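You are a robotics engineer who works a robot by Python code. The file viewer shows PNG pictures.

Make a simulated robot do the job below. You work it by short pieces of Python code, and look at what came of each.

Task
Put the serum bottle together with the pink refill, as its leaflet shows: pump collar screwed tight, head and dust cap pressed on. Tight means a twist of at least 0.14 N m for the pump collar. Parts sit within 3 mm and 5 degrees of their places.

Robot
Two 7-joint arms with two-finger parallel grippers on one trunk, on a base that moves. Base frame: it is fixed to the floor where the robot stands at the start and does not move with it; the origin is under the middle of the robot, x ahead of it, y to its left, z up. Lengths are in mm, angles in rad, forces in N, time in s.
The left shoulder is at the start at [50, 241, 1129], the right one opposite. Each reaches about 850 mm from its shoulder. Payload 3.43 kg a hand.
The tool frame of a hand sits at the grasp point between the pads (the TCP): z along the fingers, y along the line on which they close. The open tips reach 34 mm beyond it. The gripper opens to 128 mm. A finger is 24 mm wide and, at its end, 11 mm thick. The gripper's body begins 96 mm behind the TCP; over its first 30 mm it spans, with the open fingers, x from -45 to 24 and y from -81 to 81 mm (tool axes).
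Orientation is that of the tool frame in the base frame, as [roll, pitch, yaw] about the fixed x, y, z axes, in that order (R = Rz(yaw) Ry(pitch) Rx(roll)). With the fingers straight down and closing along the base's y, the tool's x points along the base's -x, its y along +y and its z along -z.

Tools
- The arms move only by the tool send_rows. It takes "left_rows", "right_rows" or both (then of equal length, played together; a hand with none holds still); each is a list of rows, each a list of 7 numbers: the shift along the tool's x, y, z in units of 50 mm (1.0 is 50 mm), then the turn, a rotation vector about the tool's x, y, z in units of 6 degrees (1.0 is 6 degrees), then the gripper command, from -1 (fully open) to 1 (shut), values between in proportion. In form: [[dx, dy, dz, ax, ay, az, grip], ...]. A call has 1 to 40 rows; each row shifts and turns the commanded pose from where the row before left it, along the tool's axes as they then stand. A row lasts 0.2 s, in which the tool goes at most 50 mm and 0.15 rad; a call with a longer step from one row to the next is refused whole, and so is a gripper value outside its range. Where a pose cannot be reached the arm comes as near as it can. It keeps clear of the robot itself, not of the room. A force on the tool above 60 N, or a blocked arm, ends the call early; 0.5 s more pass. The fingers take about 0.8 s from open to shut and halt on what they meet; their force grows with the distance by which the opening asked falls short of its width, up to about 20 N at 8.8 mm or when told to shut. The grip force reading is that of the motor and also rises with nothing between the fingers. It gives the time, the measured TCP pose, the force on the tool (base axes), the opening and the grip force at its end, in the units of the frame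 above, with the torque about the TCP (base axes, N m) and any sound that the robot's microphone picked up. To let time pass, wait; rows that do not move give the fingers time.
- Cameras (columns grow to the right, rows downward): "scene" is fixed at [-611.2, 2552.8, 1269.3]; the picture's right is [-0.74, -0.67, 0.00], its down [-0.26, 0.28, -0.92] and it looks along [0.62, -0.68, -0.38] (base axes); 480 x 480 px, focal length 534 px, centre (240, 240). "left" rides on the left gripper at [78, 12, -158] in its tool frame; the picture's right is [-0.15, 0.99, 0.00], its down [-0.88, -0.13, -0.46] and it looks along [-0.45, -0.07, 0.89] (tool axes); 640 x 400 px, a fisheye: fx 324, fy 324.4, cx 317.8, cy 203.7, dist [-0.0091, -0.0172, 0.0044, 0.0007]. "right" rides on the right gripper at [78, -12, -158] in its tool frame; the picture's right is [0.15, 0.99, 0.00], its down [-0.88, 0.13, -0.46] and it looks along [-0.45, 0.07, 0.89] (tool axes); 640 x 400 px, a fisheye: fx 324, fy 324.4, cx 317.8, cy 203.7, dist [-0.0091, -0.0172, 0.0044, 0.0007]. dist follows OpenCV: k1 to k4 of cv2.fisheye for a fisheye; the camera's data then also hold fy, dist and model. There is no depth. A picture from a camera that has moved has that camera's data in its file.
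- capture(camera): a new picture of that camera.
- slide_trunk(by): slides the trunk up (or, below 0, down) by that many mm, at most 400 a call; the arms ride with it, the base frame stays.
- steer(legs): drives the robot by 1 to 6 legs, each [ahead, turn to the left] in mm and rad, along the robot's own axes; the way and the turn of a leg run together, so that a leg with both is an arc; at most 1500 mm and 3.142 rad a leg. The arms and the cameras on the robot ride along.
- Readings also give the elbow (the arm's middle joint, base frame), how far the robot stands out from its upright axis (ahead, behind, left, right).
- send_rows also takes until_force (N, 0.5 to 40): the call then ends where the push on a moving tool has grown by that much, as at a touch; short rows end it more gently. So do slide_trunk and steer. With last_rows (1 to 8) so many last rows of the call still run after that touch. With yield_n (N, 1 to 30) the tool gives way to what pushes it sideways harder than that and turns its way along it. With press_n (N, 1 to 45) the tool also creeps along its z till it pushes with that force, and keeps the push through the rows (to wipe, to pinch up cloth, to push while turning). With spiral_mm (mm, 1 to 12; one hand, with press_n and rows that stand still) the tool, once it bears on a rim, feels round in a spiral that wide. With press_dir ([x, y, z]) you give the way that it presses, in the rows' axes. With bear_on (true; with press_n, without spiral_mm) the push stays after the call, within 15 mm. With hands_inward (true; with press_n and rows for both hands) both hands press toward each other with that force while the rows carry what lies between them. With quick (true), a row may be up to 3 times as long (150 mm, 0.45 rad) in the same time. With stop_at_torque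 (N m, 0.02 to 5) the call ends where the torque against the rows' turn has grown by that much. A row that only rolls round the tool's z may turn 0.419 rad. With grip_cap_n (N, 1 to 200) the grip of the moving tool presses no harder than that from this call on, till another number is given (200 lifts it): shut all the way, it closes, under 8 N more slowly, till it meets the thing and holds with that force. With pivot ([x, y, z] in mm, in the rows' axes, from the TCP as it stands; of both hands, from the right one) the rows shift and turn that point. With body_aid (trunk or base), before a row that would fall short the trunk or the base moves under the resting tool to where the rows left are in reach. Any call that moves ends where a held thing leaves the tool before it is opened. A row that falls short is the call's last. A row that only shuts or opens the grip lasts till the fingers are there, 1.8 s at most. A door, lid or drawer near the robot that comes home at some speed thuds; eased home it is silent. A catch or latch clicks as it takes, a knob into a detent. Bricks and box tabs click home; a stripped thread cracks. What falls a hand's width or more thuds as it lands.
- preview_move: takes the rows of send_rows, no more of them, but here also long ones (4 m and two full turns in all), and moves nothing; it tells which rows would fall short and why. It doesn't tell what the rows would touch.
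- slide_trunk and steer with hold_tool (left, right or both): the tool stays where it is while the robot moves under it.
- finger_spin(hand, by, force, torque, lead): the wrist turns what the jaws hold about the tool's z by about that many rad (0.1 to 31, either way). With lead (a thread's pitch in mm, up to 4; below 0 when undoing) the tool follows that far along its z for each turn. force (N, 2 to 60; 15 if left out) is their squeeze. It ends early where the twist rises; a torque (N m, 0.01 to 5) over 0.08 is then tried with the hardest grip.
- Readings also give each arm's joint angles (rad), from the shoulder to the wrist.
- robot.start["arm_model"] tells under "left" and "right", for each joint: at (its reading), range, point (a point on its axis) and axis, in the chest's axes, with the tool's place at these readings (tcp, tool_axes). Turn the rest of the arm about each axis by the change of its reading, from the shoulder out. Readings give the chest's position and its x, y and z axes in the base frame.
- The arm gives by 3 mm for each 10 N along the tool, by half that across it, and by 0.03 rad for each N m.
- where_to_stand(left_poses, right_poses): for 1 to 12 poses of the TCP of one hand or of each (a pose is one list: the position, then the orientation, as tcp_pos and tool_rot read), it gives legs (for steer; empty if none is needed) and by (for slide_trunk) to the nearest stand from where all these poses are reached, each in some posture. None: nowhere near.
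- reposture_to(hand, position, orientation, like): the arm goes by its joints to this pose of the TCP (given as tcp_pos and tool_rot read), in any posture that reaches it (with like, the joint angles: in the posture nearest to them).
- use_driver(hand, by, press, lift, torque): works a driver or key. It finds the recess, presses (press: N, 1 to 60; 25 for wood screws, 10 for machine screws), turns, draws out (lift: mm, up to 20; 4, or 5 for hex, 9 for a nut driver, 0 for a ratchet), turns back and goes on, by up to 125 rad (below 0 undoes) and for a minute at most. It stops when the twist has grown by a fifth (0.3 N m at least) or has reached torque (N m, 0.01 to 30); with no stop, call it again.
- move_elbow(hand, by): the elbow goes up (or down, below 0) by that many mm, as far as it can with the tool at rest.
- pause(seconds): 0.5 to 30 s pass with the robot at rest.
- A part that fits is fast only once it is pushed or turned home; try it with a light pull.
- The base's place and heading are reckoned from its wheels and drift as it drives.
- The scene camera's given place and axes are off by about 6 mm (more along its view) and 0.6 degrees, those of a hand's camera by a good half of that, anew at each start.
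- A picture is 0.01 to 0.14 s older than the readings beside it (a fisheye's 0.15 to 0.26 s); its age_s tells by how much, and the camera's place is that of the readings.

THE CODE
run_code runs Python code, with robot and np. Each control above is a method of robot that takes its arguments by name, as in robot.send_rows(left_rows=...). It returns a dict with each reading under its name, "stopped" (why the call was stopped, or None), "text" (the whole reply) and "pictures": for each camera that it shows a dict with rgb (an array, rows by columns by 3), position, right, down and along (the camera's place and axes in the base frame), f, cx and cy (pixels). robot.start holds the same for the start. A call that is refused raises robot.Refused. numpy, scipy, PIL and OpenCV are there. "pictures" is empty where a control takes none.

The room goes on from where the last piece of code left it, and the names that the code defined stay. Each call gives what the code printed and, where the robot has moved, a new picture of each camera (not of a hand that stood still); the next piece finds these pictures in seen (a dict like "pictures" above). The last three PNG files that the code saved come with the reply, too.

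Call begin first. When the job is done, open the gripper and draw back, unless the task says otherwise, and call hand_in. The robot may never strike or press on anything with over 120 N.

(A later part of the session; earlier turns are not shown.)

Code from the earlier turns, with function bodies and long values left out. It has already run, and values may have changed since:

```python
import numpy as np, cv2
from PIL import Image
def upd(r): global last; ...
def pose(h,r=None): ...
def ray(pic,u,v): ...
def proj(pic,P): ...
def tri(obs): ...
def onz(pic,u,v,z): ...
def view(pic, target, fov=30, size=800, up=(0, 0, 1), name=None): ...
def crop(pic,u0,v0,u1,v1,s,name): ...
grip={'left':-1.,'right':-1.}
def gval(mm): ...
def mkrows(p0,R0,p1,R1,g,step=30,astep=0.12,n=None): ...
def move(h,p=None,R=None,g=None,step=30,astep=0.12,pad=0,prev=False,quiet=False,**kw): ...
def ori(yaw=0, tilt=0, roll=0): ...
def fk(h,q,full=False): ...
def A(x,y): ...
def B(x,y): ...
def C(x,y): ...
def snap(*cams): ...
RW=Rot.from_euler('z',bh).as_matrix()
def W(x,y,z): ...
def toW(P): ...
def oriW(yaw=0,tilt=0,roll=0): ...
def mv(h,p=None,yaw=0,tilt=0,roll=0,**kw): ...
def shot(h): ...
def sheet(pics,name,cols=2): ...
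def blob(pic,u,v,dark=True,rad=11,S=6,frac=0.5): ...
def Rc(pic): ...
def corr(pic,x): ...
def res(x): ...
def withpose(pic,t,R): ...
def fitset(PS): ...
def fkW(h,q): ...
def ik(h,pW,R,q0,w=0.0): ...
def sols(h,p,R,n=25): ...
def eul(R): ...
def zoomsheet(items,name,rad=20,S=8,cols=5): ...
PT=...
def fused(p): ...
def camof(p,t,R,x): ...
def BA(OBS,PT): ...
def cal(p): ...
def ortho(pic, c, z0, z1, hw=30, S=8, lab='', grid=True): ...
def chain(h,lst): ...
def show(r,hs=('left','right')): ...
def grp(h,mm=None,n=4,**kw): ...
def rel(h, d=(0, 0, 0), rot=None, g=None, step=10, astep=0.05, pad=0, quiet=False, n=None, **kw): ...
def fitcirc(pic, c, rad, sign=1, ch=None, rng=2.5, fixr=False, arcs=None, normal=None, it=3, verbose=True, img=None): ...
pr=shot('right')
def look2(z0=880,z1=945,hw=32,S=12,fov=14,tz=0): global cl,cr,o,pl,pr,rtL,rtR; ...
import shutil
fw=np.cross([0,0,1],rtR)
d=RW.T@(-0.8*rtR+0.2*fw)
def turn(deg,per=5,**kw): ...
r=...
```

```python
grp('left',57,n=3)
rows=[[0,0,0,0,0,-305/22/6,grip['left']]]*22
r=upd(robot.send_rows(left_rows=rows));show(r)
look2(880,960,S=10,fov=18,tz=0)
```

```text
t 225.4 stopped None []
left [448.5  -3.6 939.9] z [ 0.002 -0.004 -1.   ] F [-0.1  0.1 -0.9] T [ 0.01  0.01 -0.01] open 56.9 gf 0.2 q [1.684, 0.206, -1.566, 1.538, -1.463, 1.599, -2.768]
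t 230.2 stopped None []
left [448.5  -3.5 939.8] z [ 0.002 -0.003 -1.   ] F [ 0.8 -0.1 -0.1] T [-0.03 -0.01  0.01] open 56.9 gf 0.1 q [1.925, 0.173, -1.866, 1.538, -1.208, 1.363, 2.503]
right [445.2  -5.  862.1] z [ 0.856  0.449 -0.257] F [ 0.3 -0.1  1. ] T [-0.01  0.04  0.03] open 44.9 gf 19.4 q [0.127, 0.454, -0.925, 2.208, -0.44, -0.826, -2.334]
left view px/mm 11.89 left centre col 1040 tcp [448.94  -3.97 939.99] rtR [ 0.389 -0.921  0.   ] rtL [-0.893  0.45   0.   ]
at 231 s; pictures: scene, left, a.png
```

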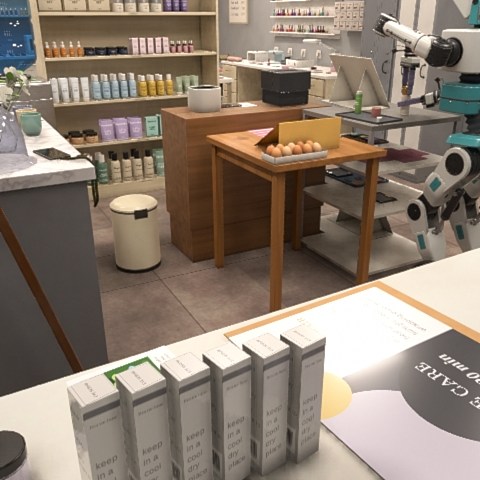

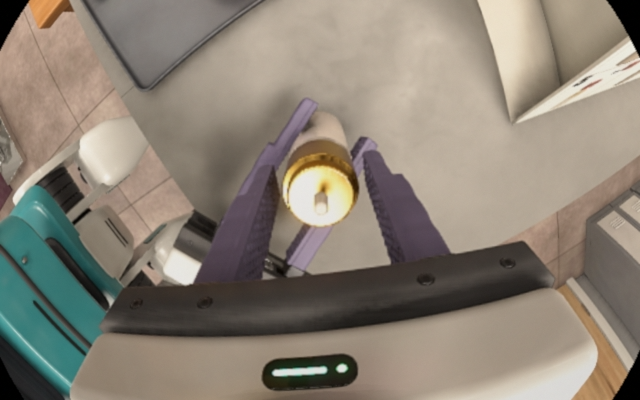

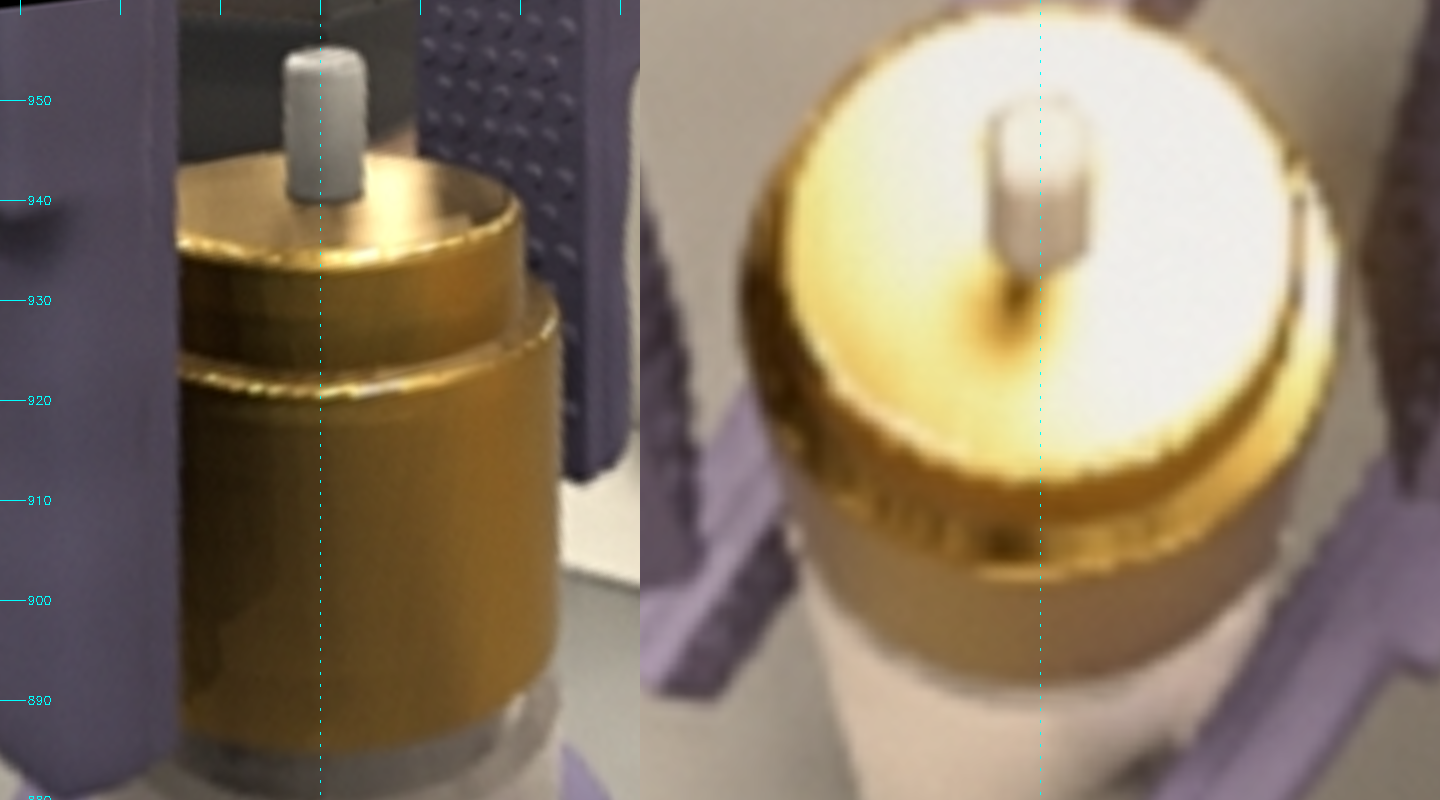

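```python
grp('left',None,n=3,grip_cap_n=6)
grp('left',None,n=3,grip_cap_n=200)
for k in range(2):
    r=turn(150,per=4,press_n=3,stop_at_torque=0.08);st=r['stopped']
    r=upd(robot.pause(seconds=1));show(r)
    look2(880,960,S=10,fov=18,tz=0)
    if st:break
    if k==0: shutil.copy('a.png','b.png')
```

```text
t 233.0 stopped None []
left [448.5  -3.5 939.6] z [ 0.003 -0.004 -1.   ] F [0.2 0.4 0. ] T [0.01 0.04 0.02] open 45.5 gf 5.2 q [1.925, 0.173, -1.864, 1.538, -1.21, 1.363, 2.498]
t 233.9 stopped None []
left [448.5  -3.5 939.6] z [ 0.003 -0.004 -1.   ] F [-0.5  0.5 -0.4] T [-0.02 -0.01  0.  ] open 45.0 gf 19.3 q [1.925, 0.173, -1.864, 1.538, -1.208, 1.363, 2.498]
t 241.9 stopped None []
left [448.2  -4.1 939.1] z [ 0.     0.002 -1.   ] F [0.2 0.2 2.5] T [0.01 0.04 0.06] open 44.7 gf 19.3 q [1.758, 0.199, -1.658, 1.532, -1.388, 1.529, -0.077]
right [445.1  -4.9 862.1] z [ 0.856  0.449 -0.257] F [-0.1 -0.9  0. ] T [-0.01  0.06 -0.02] open 44.9 gf 19.1 q [0.127, 0.454, -0.925, 2.208, -0.442, -0.826, -2.334]
yaw 99.9
t 242.9 stopped None []
left [448.2  -4.1 939.1] z [ 0.001  0.    -1.   ] F [-0.2 -0.1  1.7] T [ 0.01 -0.02  0.01] open 44.7 gf 19.7 q [1.758, 0.199, -1.658, 1.532, -1.388, 1.529, -0.077]
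right [445.1  -4.9 862.1] z [ 0.856  0.449 -0.257] F [ 0.1  0.  -0.4] T [ 0.05  0.05 -0.04] open 44.9 gf 19.0 q [0.127, 0.452, -0.925, 2.208, -0.44, -0.826, -2.334]
left view px/mm 11.93 left centre col 1040 tcp [448.44  -3.99 939.34] rtR [ 0.388 -0.922  0.   ] rtL [0.999 0.042 0.   ]
t 251.8 stopped None []
left [447.7  -4.3 938.1] z [ 0.005  0.    -1.   ] F [0.8 0.9 2.6] T [ 0.   -0.03  0.03] open 44.7 gf 18.8 q [1.663, 0.206, -1.545, 1.541, -1.485, 1.616, -2.679]
right [445.1  -4.9 862.1] z [ 0.856  0.449 -0.257] F [-0.1 -0.5 -0.3] T [ 0.05  0.05 -0.04] open 44.9 gf 19.4 q [0.126, 0.454, -0.925, 2.208, -0.442, -0.826, -2.334]
yaw -49.9
t 252.8 stopped None []
left [447.7  -4.3 938.1] z [ 0.005  0.    -1.   ] F [-0.4  0.3  2.1] T [ 0.05 -0.02 -0.02] open 44.7 gf 19.6 q [1.663, 0.206, -1.545, 1.541, -1.485, 1.616, -2.679]
right [445.1  -4.9 862.1] z [ 0.856  0.449 -0.257] F [-0.   0.6  0.5] T [ 0.01  0.06 -0.03] open 44.9 gf 19.4 q [0.127, 0.454, -0.925, 2.208, -0.442, -0.826, -2.334]
left view px/mm 12.03 left centre col 1040 tcp [448.04  -3.61 936.99] rtR [ 0.388 -0.922  0.   ] rtL [-0.836 -0.549  0.   ]
at 254 s; pictures: scene, left, b.png, a.png
```

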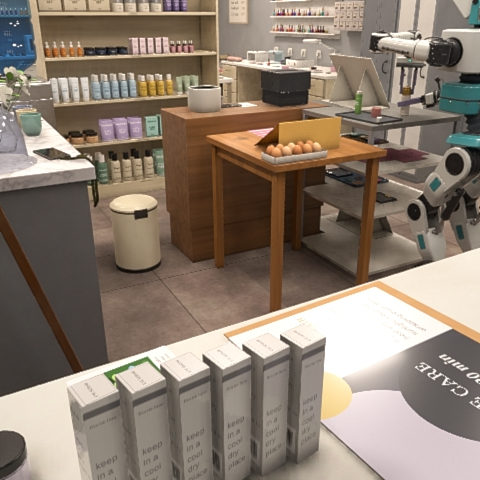

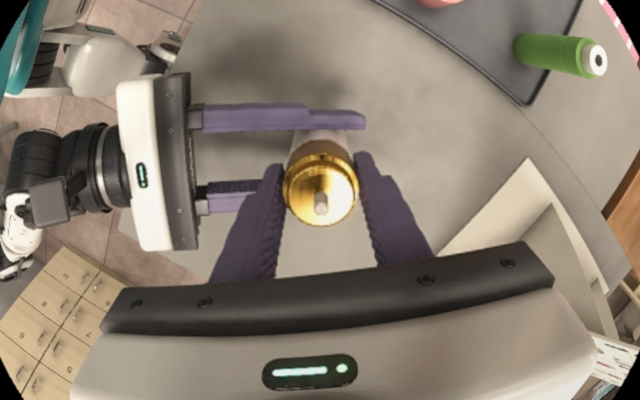

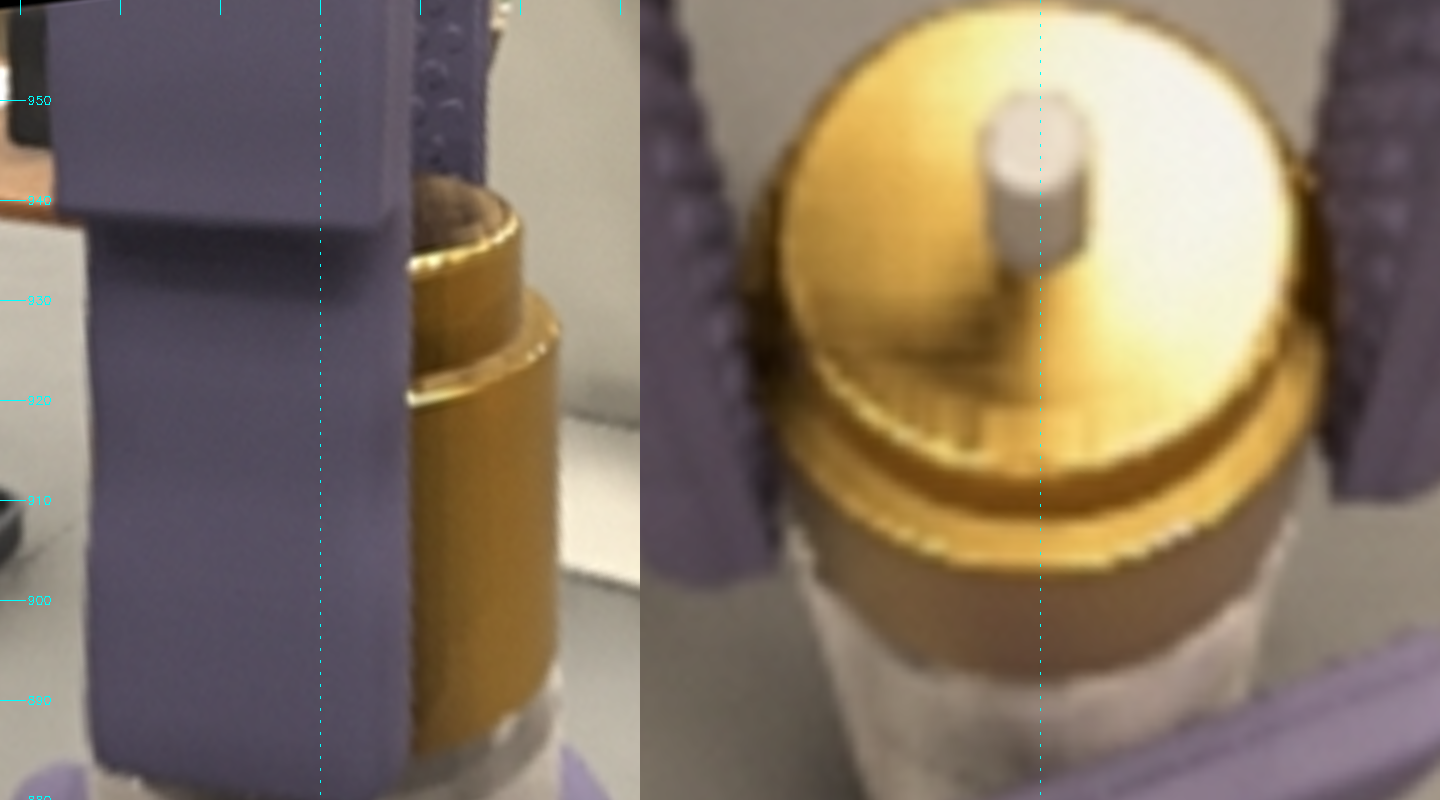

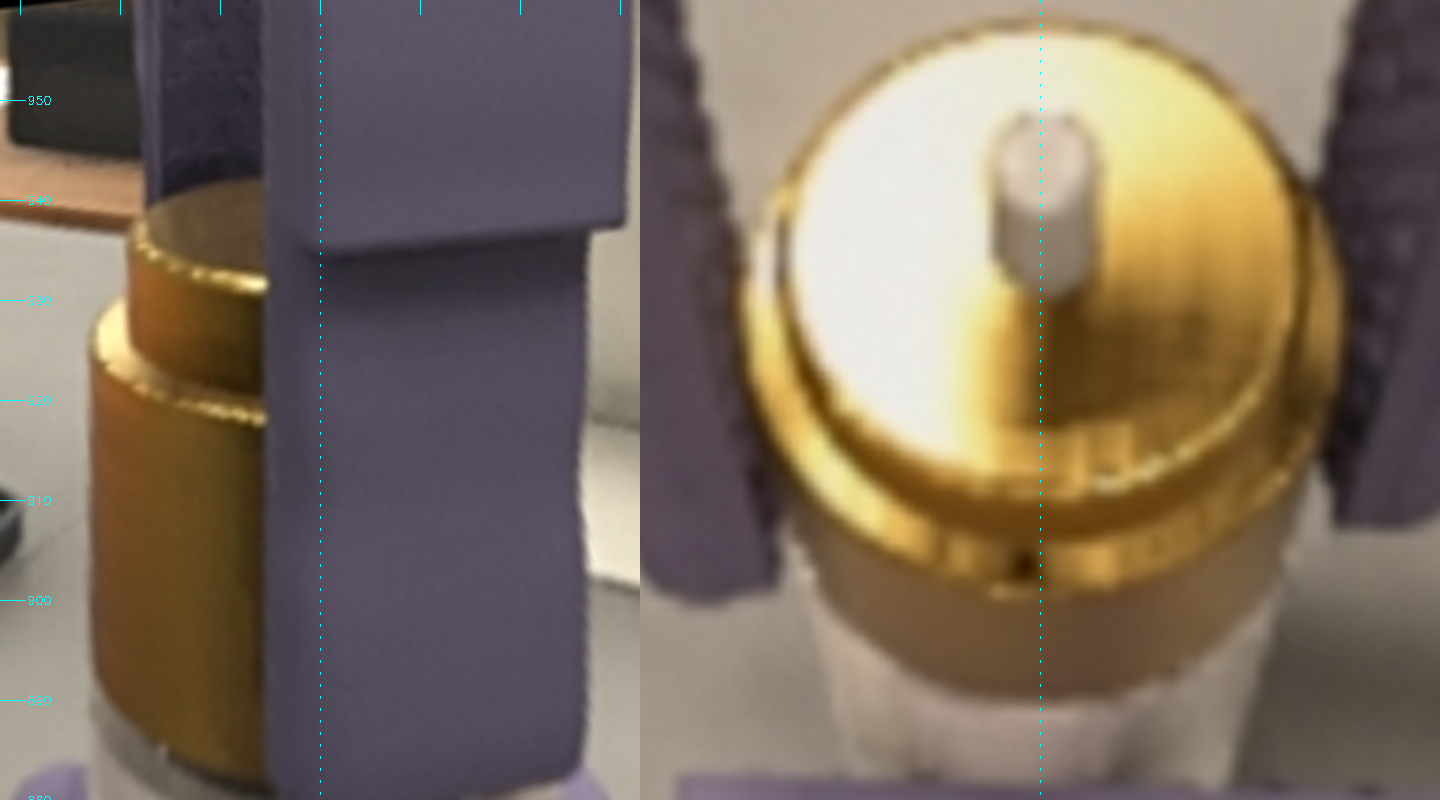

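```python
grp('left',57,n=3)
rows=[[0,0,0,0,0,-300/22/6,grip['left']]]*22
r=upd(robot.send_rows(left_rows=rows));show(r)
look2(875,955,S=10,fov=18,tz=0);shutil.copy('a.png','b.png')
grp('left',None,n=3,grip_cap_n=6)
grp('left',None,n=3,grip_cap_n=200)
for k in range(2):
    r=turn(120,per=3,press_n=3,stop_at_torque=0.08);st=r['stopped']
    r=upd(robot.pause(seconds=1));show(r)
    look2(875,955,S=10,fov=18,tz=0)
    if st:break
```

```text
t 255.1 stopped None []
left [447.4  -3.8 936.8] z [ 0.005  0.    -1.   ] F [-0.5  0.7 -0.7] T [ 0.01 -0.03  0.  ] open 56.9 gf 0.1 q [1.662, 0.206, -1.546, 1.541, -1.485, 1.614, -2.679]
t 259.8 stopped None []
left [448.7  -3.4 937.2] z [ 0.002 -0.001 -1.   ] F [ 0.2 -0.3 -0.2] T [ 0.02  0.02 -0.02] open 56.9 gf 0.0 q [1.841, 0.188, -1.773, 1.538, -1.299, 1.435, 2.529]
right [445.2  -4.9 862.1] z [ 0.856  0.449 -0.257] F [ 0.3 -0.5  0.9] T [0.01 0.04 0.03] open 44.9 gf 19.1 q [0.126, 0.454, -0.925, 2.206, -0.442, -0.824, -2.332]
left view px/mm 12.05 left centre col 1040 tcp [449.23  -3.76 936.69] rtR [ 0.388 -0.922  0.   ] rtL [-0.89   0.455  0.   ]
t 262.5 stopped None []
left [448.6  -3.4 937.3] z [ 0.003 -0.001 -1.   ] F [ 0.8 -0.8  0.2] T [0.04 0.03 0.03] open 45.4 gf 5.1 q [1.841, 0.188, -1.772, 1.536, -1.299, 1.435, 2.522]
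t 263.2 stopped None []
left [448.6  -3.4 937.3] z [ 0.003 -0.001 -1.   ] F [ 0.4 -0.3 -0.8] T [-0.01  0.02  0.01] open 45.0 gf 19.5 q [1.841, 0.188, -1.772, 1.538, -1.299, 1.435, 2.522]
t 271.6 stopped None []
left [448.4  -5.2 934.6] z [ 0.003 -0.001 -1.   ] F [-0.2  0.9  2.4] T [-0.02  0.03  0.02] open 45.0 gf 19.0 q [1.733, 0.202, -1.641, 1.538, -1.412, 1.539, 0.452]
right [445.1  -5.  862.1] z [ 0.855  0.449 -0.258] F [ 0.4 -0.1  0.6] T [0.08 0.06 0.  ] open 44.9 gf 19.4 q [0.126, 0.454, -0.925, 2.206, -0.443, -0.822, -2.332]
yaw 129.9
t 272.6 stopped None []
left [448.4  -5.2 934.6] z [ 0.003 -0.001 -1.   ] F [-0.4  0.6  2.9] T [0.01 0.07 0.03] open 45.0 gf 19.3 q [1.733, 0.202, -1.641, 1.538, -1.412, 1.539, 0.452]
right [445.1  -5.  862.1] z [ 0.855  0.449 -0.258] F [ 0.  -0.6  0. ] T [ 0.11  0.04 -0.05] open 44.9 gf 19.5 q [0.126, 0.454, -0.925, 2.206, -0.443, -0.822, -2.332]
left view px/mm 12.11 left centre col 1040 tcp [448.68  -5.15 935.45] rtR [ 0.389 -0.921  0.   ] rtL [0.847 0.532 0.   ]
t 282.0 stopped None []
left [448.2  -3.8 934.3] z [ 0.001 -0.001 -1.   ] F [0.4 0.8 2.9] T [ 0.04 -0.01  0.03] open 45.0 gf 18.7 q [1.665, 0.204, -1.557, 1.538, -1.482, 1.606, -1.634]
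right [445.1  -4.9 862.1] z [ 0.855  0.449 -0.258] F [-0.4  0.1 -0.3] T [0.01 0.05 0.  ] open 44.9 gf 19.4 q [0.126, 0.454, -0.925, 2.206, -0.443, -0.824, -2.332]
yaw 9.9
t 283.0 stopped None []
left [448.2  -3.8 934.3] z [ 0.001 -0.    -1.   ] F [0.5 0.3 3.3] T [-0.01  0.01  0.05] open 45.0 gf 19.0 q [1.665, 0.204, -1.557, 1.538, -1.482, 1.606, -1.634]
right [445.1  -4.9 862.1] z [ 0.855  0.449 -0.258] F [-0.5 -0.8 -0.3] T [ 0.01  0.04 -0.03] open 44.9 gf 19.6 q [0.126, 0.454, -0.925, 2.206, -0.443, -0.824, -2.332]
left view px/mm 12.17 left centre col 1040 tcp [448.1   -3.1  934.51] rtR [ 0.388 -0.922  0.   ] rtL [ 0.032 -0.999  0.   ]
at 284 s; pictures: scene, left, b.png, a.png
```

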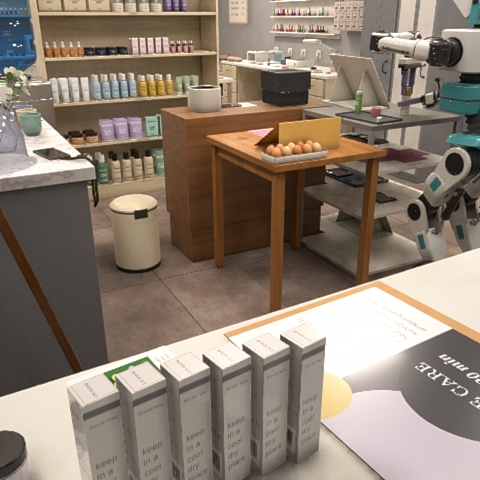

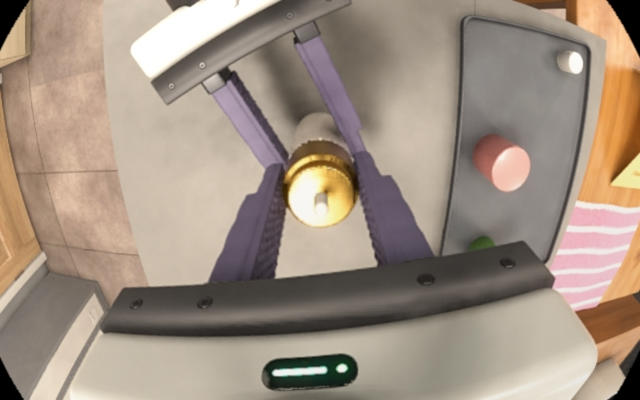

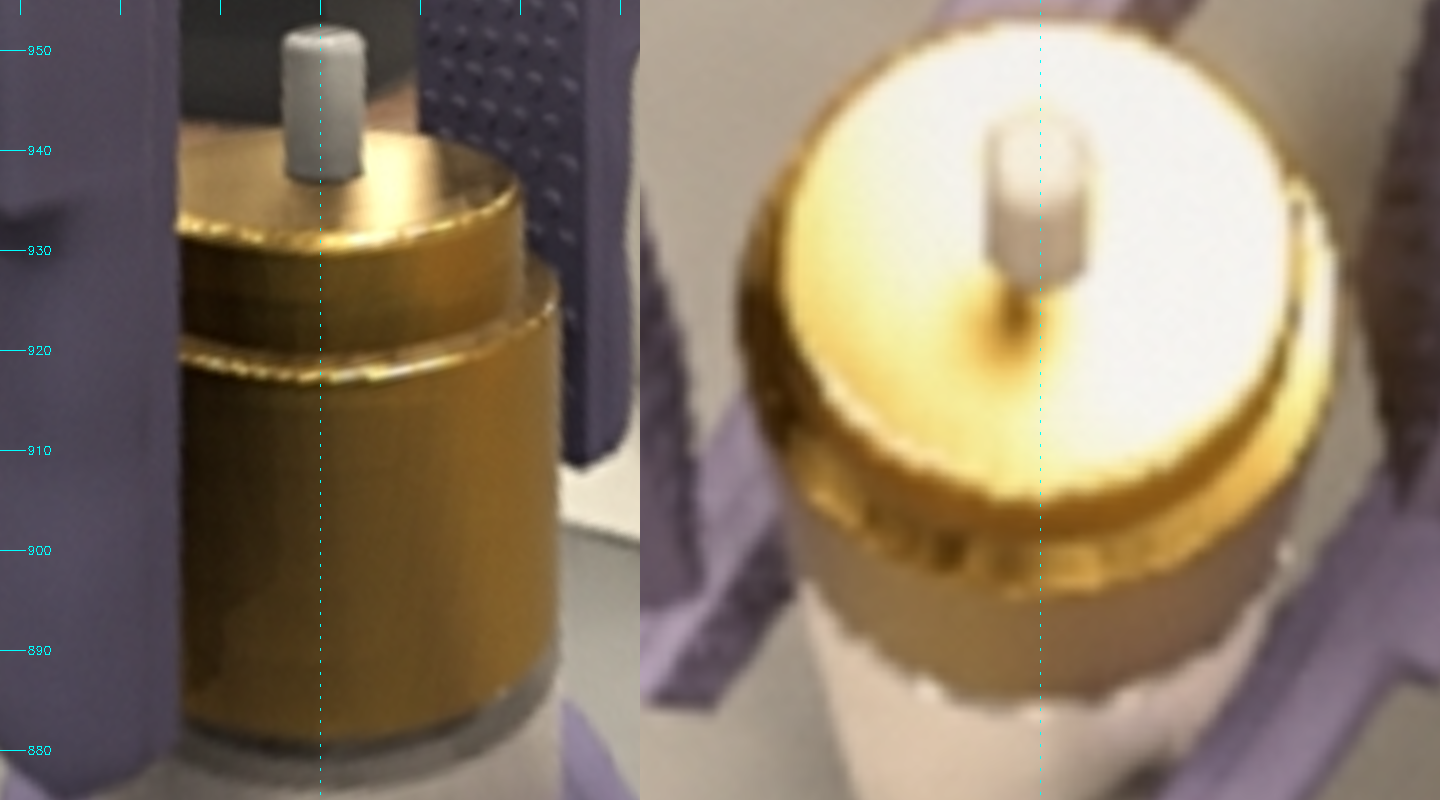

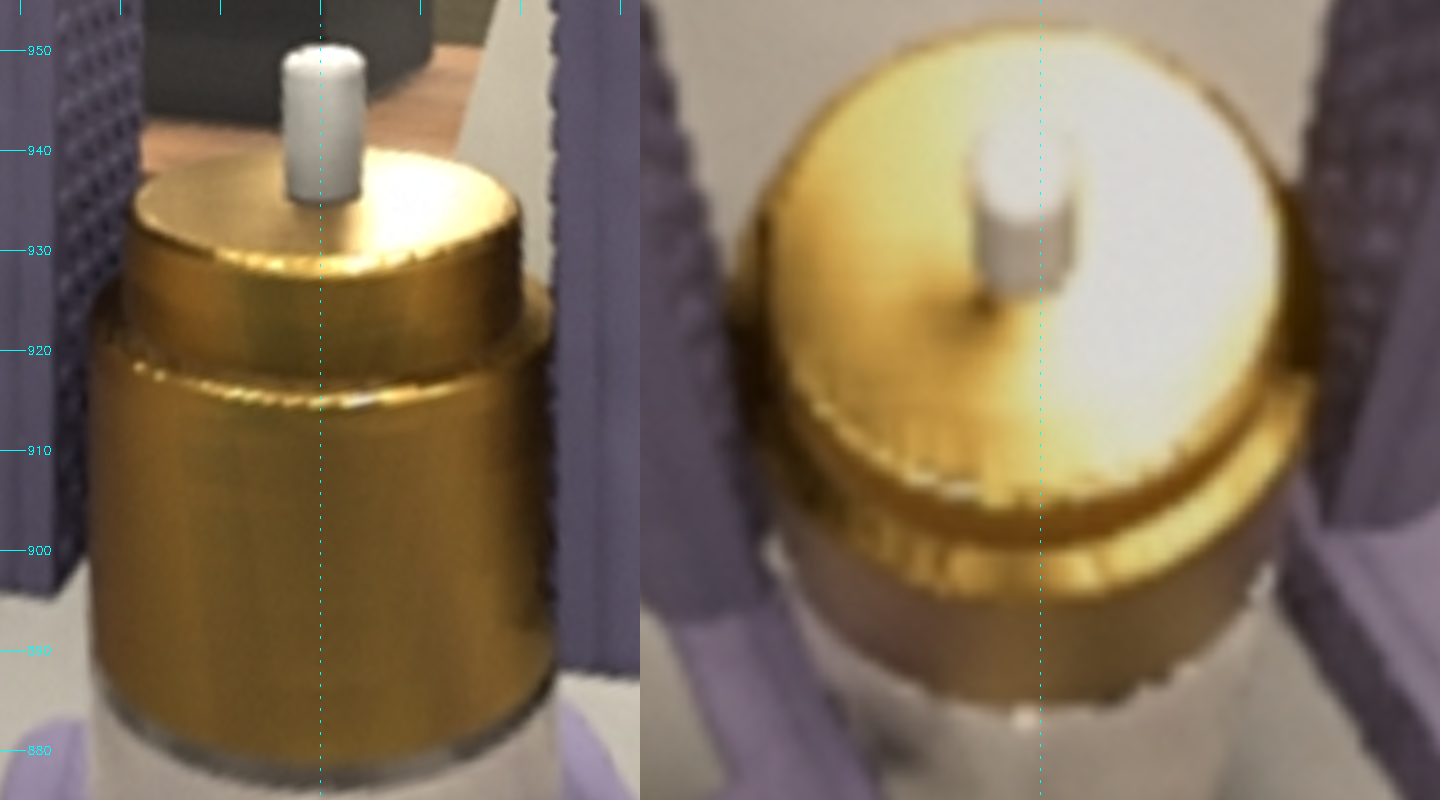

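```python
grp('left',57,n=3)
r=rel('left',(0,0,1.0))
rows=[[0,0,0,0,0,-220/16/6,grip['left']]]*16
r=upd(robot.send_rows(left_rows=rows));show(r)
grp('left',None,n=3,grip_cap_n=6)
grp('left',None,n=3,grip_cap_n=200)
for k in range(2):
    r=turn(110,per=3,press_n=3,stop_at_torque=0.08);st=r['stopped']
    r=upd(robot.pause(seconds=1));show(r)
    look2(875,955,S=10,fov=18,tz=0)
    if st:break
Image.fromarray(pr['rgb']).save('b.png')
```

```text
t 285.1 stopped None []
left [447.5  -3.8 934.4] z [ 0.001 -0.    -1.   ] F [0.1 0.4 0. ] T [ 0.   -0.01 -0.01] open 56.7 gf 0.1 q [1.663, 0.204, -1.559, 1.539, -1.482, 1.604, -1.634]
t 285.4 stopped None []
left [447.6  -3.8 934.5] z [ 0.001 -0.    -1.   ] F [ 0.1  0.4 -0.5] T [0.   0.   0.04] open 56.7 gf 0.0 q [1.663, 0.204, -1.559, 1.539, -1.482, 1.604, -1.632]
t 289.0 stopped None []
left [448.   -4.3 935.4] z [ 0.004 -0.002 -1.   ] F [ 0.1 -0.7 -0.2] T [-0.01 -0.01 -0.01] open 56.7 gf 0.1 q [1.768, 0.202, -1.686, 1.541, -1.379, 1.499, 2.192]
right [445.2  -4.9 862.1] z [ 0.856  0.45  -0.257] F [0.6 0.6 0.5] T [0.06 0.1  0.01] open 44.9 gf 18.6 q [0.127, 0.454, -0.925, 2.208, -0.442, -0.824, -2.332]
t 290.7 stopped None []
left [448.   -4.4 935.4] z [ 0.004 -0.002 -1.   ] F [ 0.2 -0.2 -0.5] T [ 0.02 -0.    0.01] open 45.3 gf 5.8 q [1.768, 0.202, -1.686, 1.541, -1.379, 1.501, 2.194]
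t 291.4 stopped None []
left [448.   -4.4 935.4] z [ 0.004 -0.002 -1.   ] F [-0.6 -0.  -0.5] T [ 0.    0.   -0.01] open 44.7 gf 19.4 q [1.768, 0.202, -1.686, 1.541, -1.379, 1.501, 2.194]
t 299.2 stopped None []
left [450.1  -5.  934.3] z [ 0.003 -0.003 -1.   ] F [ 0.2 -0.   3.5] T [0.01 0.06 0.04] open 44.7 gf 20.1 q [1.693, 0.204, -1.595, 1.538, -1.452, 1.573, 0.286]
right [445.1  -4.9 862.1] z [ 0.856  0.449 -0.257] F [-1.1 -0.9  0.4] T [-0.    0.01  0.02] open 44.9 gf 18.8 q [0.126, 0.452, -0.925, 2.208, -0.443, -0.824, -2.332]
yaw 120.1
t 300.2 stopped None []
left [450.1  -5.1 934.3] z [ 0.003 -0.003 -1.   ] F [0.3 1.3 2.7] T [-0.03 -0.    0.02] open 44.7 gf 19.3 q [1.693, 0.204, -1.595, 1.538, -1.452, 1.573, 0.286]
right [445.   -5.  862.1] z [ 0.856  0.45  -0.257] F [-0.5  0.4  0.2] T [ 0.04  0.03 -0.06] open 44.9 gf 19.5 q [0.126, 0.452, -0.925, 2.208, -0.443, -0.824, -2.332]
left view px/mm 12.21 left centre col 1040 tcp [449.35  -4.47 933.78] rtR [ 0.388 -0.922  0.   ] rtL [0.919 0.393 0.   ]
t 308.7 stopped stopped in row 35 (left hand): the torque grew by the amount asked; the commanded pose is now the measured one ['stopped in row 35 (left hand): the torque grew by the amount asked; the commanded pose is now the measured one']
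left [446.7  -3.1 932.1] z [ 0.001 -0.001 -1.   ] F [0.3 0.5 1.3] T [-0.05 -0.02 -0.15] open 44.7 gf 19.0 q [1.648, 0.204, -1.541, 1.539, -1.497, 1.618, -1.464]
right [445.9  -5.5 863. ] z [ 0.853  0.454 -0.257] F [ 0.1 -0.3  0.3] T [0.   0.02 0.06] open 44.9 gf 19.1 q [0.127, 0.456, -0.925, 2.208, -0.438, -0.822, -2.334]
yaw 19.4
t 309.7 stopped None []
left [446.7  -3.1 932.1] z [ 0.001 -0.001 -1.   ] F [0.8 0.7 0.4] T [-0.03  0.01 -0.07] open 44.7 gf 19.3 q [1.648, 0.204, -1.543, 1.539, -1.497, 1.618, -1.464]
right [445.9  -5.5 863. ] z [ 0.853  0.454 -0.257] F [-0.7  0.2  0.6] T [0.05 0.07 0.11] open 44.9 gf 18.8 q [0.127, 0.456, -0.927, 2.208, -0.438, -0.822, -2.334]
left view px/mm 12.23 left centre col 1040 tcp [446.71  -3.54 932.94] rtR [ 0.396 -0.918  0.   ] rtL [ 0.197 -0.98   0.   ]
at 311 s; pictures: scene, left, a.png, b.png
```

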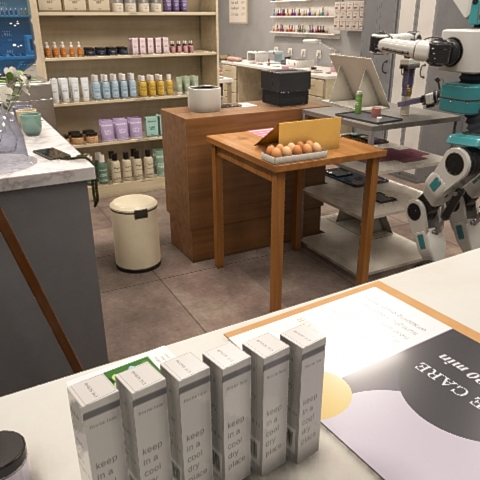

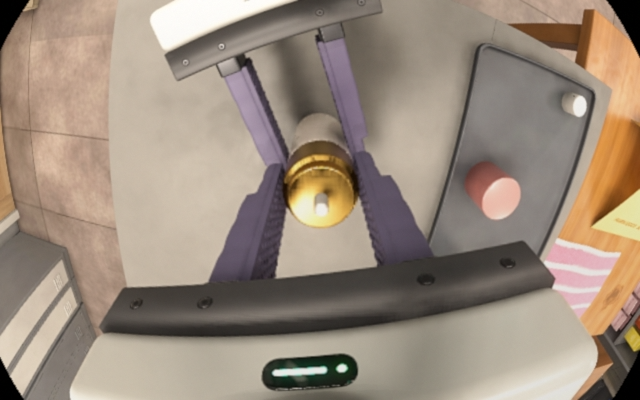

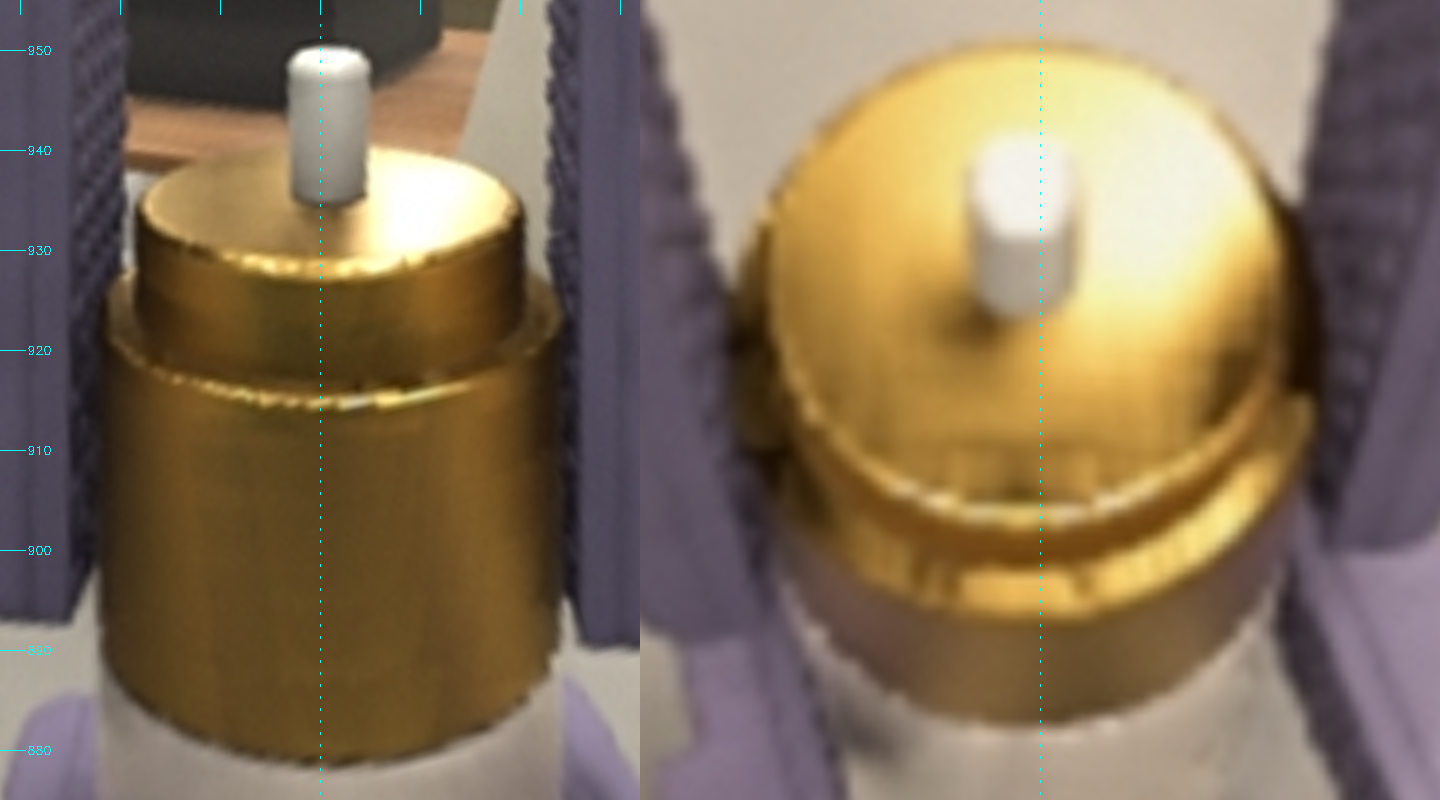

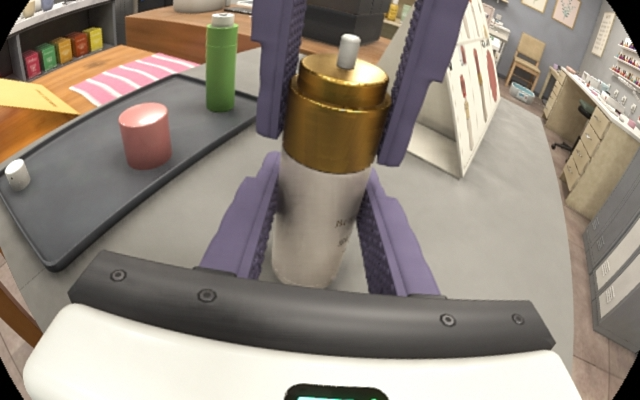

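```python
def tq(n=4):
    L=[];Rr=[];F=[]
    for i in range(n):
        r=upd(robot.pause(seconds=0.5));L.append(r['left_torque'][2]);Rr.append(r['right_torque'][2]);F.append(RW.T@r['left_force'])
    p,R=pose('left');x=RW.T@R[:,0]
    print('yaw',round(np.degrees(np.arctan2(-x[1],-x[0])),2),'q7',r['left_joint angles'][6],'Tz left',np.mean(L).round(3),'right',np.mean(Rr).round(3),'F',np.mean(F,0).round(1))
    return (np.mean(L)-np.mean(Rr))/2
def nudge(deg,n=2):
    r=upd(robot.send_rows(left_rows=[[0,0,0,0,0,deg/n/6,grip['left']]]*n))
    ex=[l for l in r['text'].split('\n') if not any(l.startswith(k) for k in ('clock','left_','right_','trunk','robot x','stands','chest','left joints','right joints'))]
    if ex or r['stopped']: print(ex,r['stopped'])
T=tq()
for k in range(8):
    nudge(0.4);T=tq()
    if T>0.17:break
```

```text
yaw 19.45 q7 -1.464 Tz left -0.11 right 0.075 F [-0.1 -0.3  0.1]
yaw 19.1 q7 -1.471 Tz left 0.08 right -0.075 F [ 0.5 -0.4  0.1]
yaw 19.1 q7 -1.471 Tz left 0.075 right -0.082 F [ 0.5 -0.1 -0.2]
yaw 18.47 q7 -1.484 Tz left 0.138 right -0.115 F [ 0.4 -0.3  0. ]
yaw 18.13 q7 -1.489 Tz left 0.135 right -0.11 F [ 0.3 -0.2  0.1]
yaw 17.79 q7 -1.492 Tz left 0.128 right -0.145 F [-0.2 -0.4 -0. ]
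yaw 17.38 q7 -1.503 Tz left 0.128 right -0.128 F [0.1 0.  0.2]
yaw 16.93 q7 -1.508 Tz left 0.132 right -0.138 F [ 0.2 -0.4  0. ]
yaw 16.58 q7 -1.517 Tz left 0.152 right -0.14 F [-0.1 -0.2  0.2]
at 333 s; pictures: scene
```

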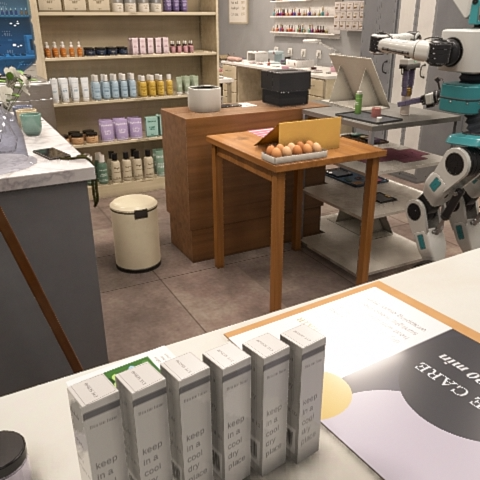

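```python
pA=shot('right')
for k in range(12):
    nudge(1.5,3);T=tq()
    if T>0.205:break
pB=shot('right')
zoomsheet([(pA,(330,190),'before'),(pB,(330,190),'after')],'a.png',rad=80,S=5,cols=2)
```

```text
yaw 15.09 q7 -1.541 Tz left 0.158 right -0.13 F [ 0.6  0.3 -0.1]
yaw 13.6 q7 -1.567 Tz left 0.17 right -0.162 F [-0.2  0.1 -0. ]
yaw 12.23 q7 -1.592 Tz left 0.195 right -0.182 F [-0.3  0.1  0.2]
yaw 10.45 q7 -1.621 Tz left 0.198 right -0.195 F [-0.4 -0.4 -0.2]
yaw 9.19 q7 -1.646 Tz left 0.21 right -0.215 F [-0.4  0.  -0.1]
at 349 s; pictures: scene, left, a.png
```

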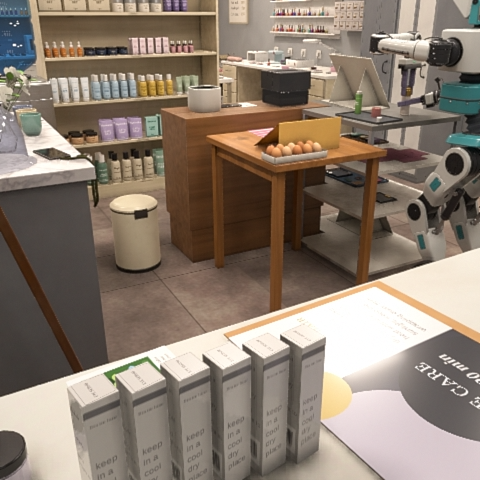

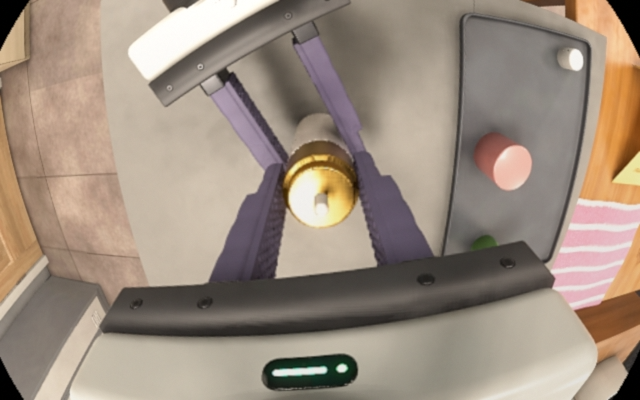

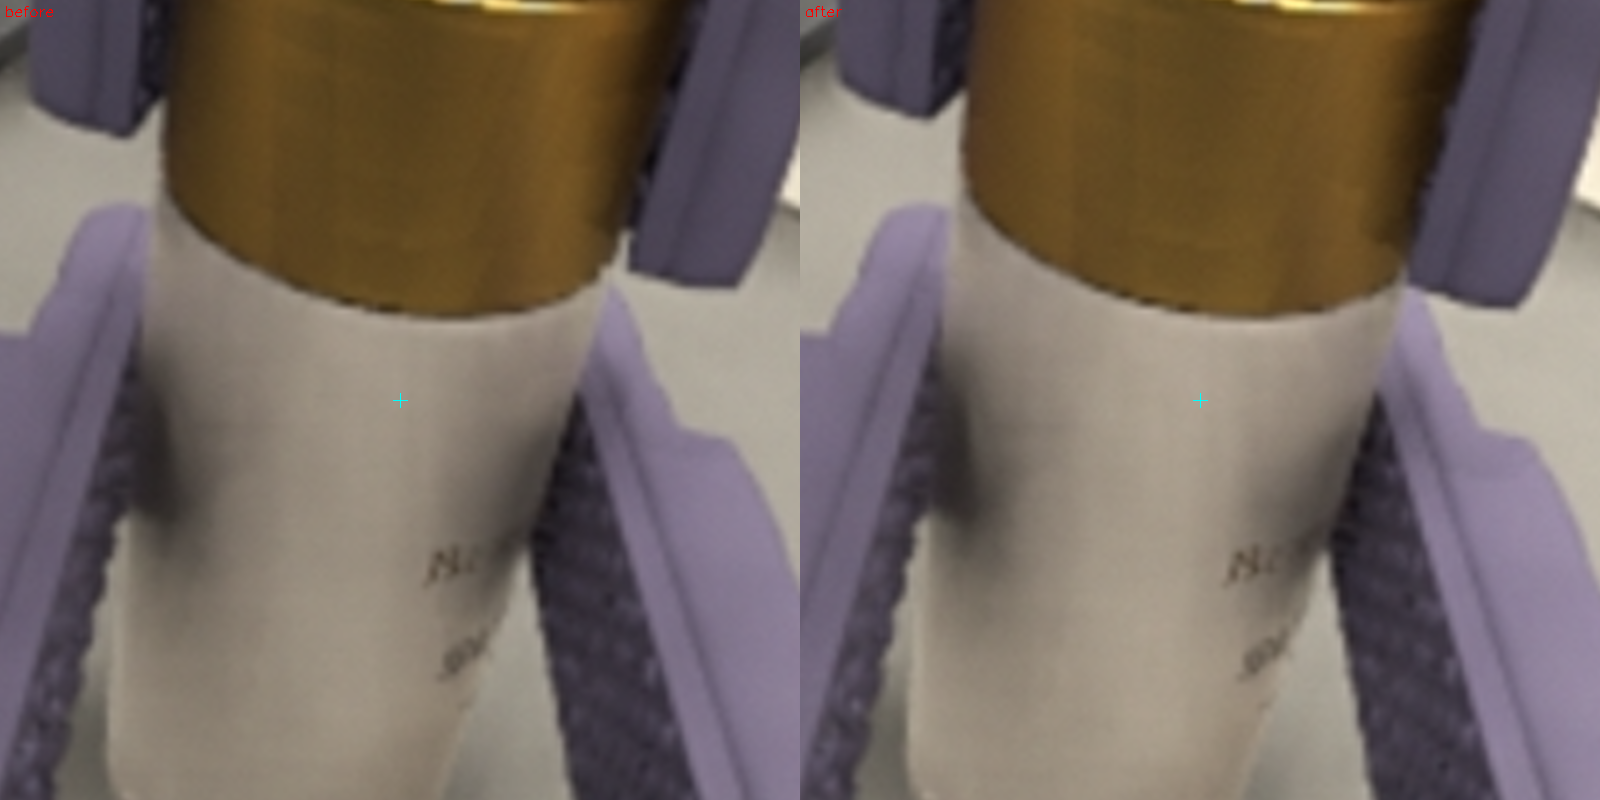

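```python
nudge(1.5,3);T=tq(6)
grp('left',60,n=3)
r=rel('left',(0,0,60),step=10)
look2(885,965,S=10,fov=18,tz=30)
```

```text
yaw 7.59 q7 -1.672 Tz left 0.205 right -0.217 F [-0.3 -0.4  0.4]
t 353.3 stopped None []
left [447.1  -3.2 932. ] z [-0.     0.001 -1.   ] F [ 0.2 -0.6 -1. ] T [0.04 0.01 0.02] open 59.8 gf 0.0 q [1.644, 0.202, -1.536, 1.536, -1.501, 1.623, -1.681]
t 354.9 stopped None []
left [448.   -4.7 991.5] z [-0.     0.001 -1.   ] F [-0.4  0.1  0.8] T [ 0.01  0.   -0.02] open 59.8 gf 0.1 q [1.737, 0.188, -1.466, 1.492, -1.419, 1.717, -1.695]
left view px/mm 10.8 left centre col 1040 tcp [448.01  -4.5  992.66] rtR [ 0.386 -0.923  0.   ] rtL [ 0.003 -1.     0.   ]
at 356 s; pictures: scene, left, a.png
```

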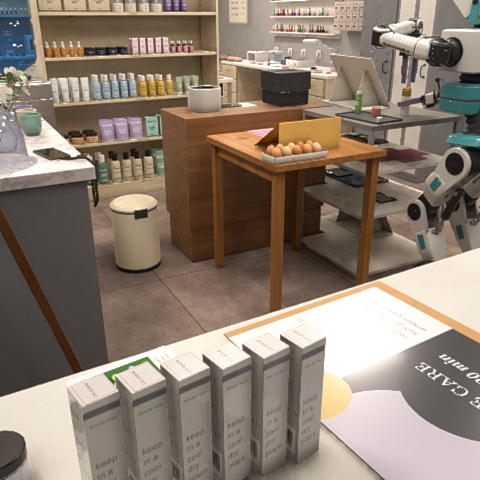

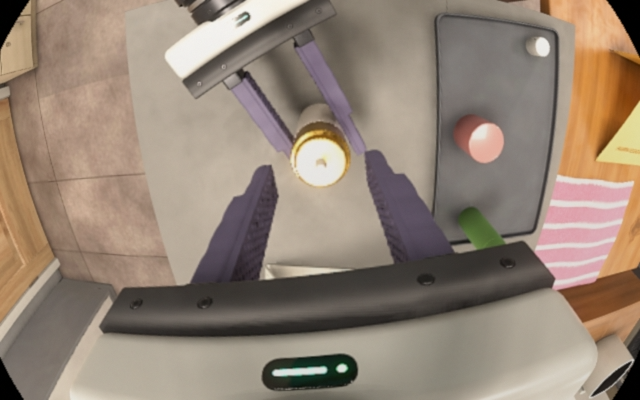

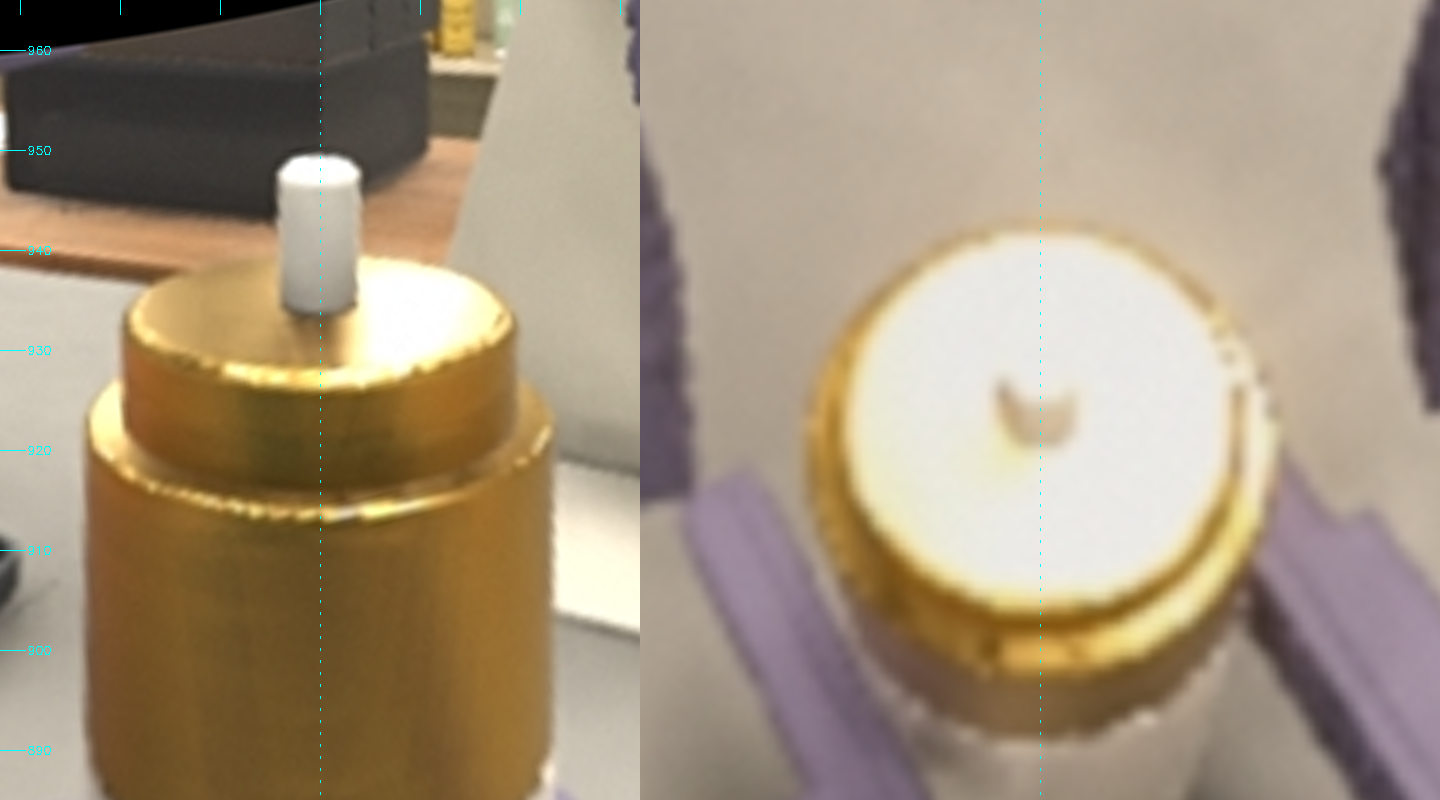

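```python
r=rel('left',(0,0,20))
r=mv('left',(338,262.7,1000),0,0,step=20,g=gval(44))
r=mv('left',(336.6,262.7,880),0,0,step=12)
p=shot('left');c=cal(p);uv=proj(c,PT['head']);print(uv,toW(c['tcp']))
cc,rr=fitcirc(c,PT['head'],11,sign=-1);print('in tool',c['Rt'].T@(cc-c['tcp']))
prr=shot('right');crr=cal(prr)
oh=ortho(crr,PT['head'],790,840,hw=25,S=14)
zoomsheet([(p,uv,'head')],'b.png',rad=70,S=5,cols=1)
Image.fromarray(np.hstack([oh['rgb'],np.array(Image.open('b.png'))])).save('a.png')
```

```text
t 356.7 stopped None []
left [ 446.9   -4.1 1012.3] z [-0.     0.001 -1.   ] F [-0.2  0.7  0.3] T [-0.    0.01  0.01] open 59.8 gf 0.0 q [1.766, 0.182, -1.443, 1.47, -1.393, 1.751, -1.702]
t 360.3 stopped None []
left [ 336.5  262.3 1001.8] z [ 0.002 -0.003 -1.   ] F [ 0.2 -0.5  0. ] T [ 0.    0.02 -0.02] open 43.9 gf 0.1 q [1.707, 1.152, -1.321, 2.229, -1.292, 1.826, -2.011]
t 363.0 stopped None []
left [339.8 263.2 877.5] z [-0.002 -0.001 -1.   ] F [ 0.2  0.4 -0.5] T [0.05 0.02 0.  ] open 43.9 gf 0.0 q [1.422, 1.194, -1.47, 2.292, -1.634, 1.58, -2.056]
[318.157 159.973] [339.705 263.471 878.205]
circle [337.33 262.58 823.48] dia 23.76 mad 0.11 n 90
in tool [ 2.207 -0.942 54.734]
at 364 s; pictures: scene, left, b.png, a.png
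```

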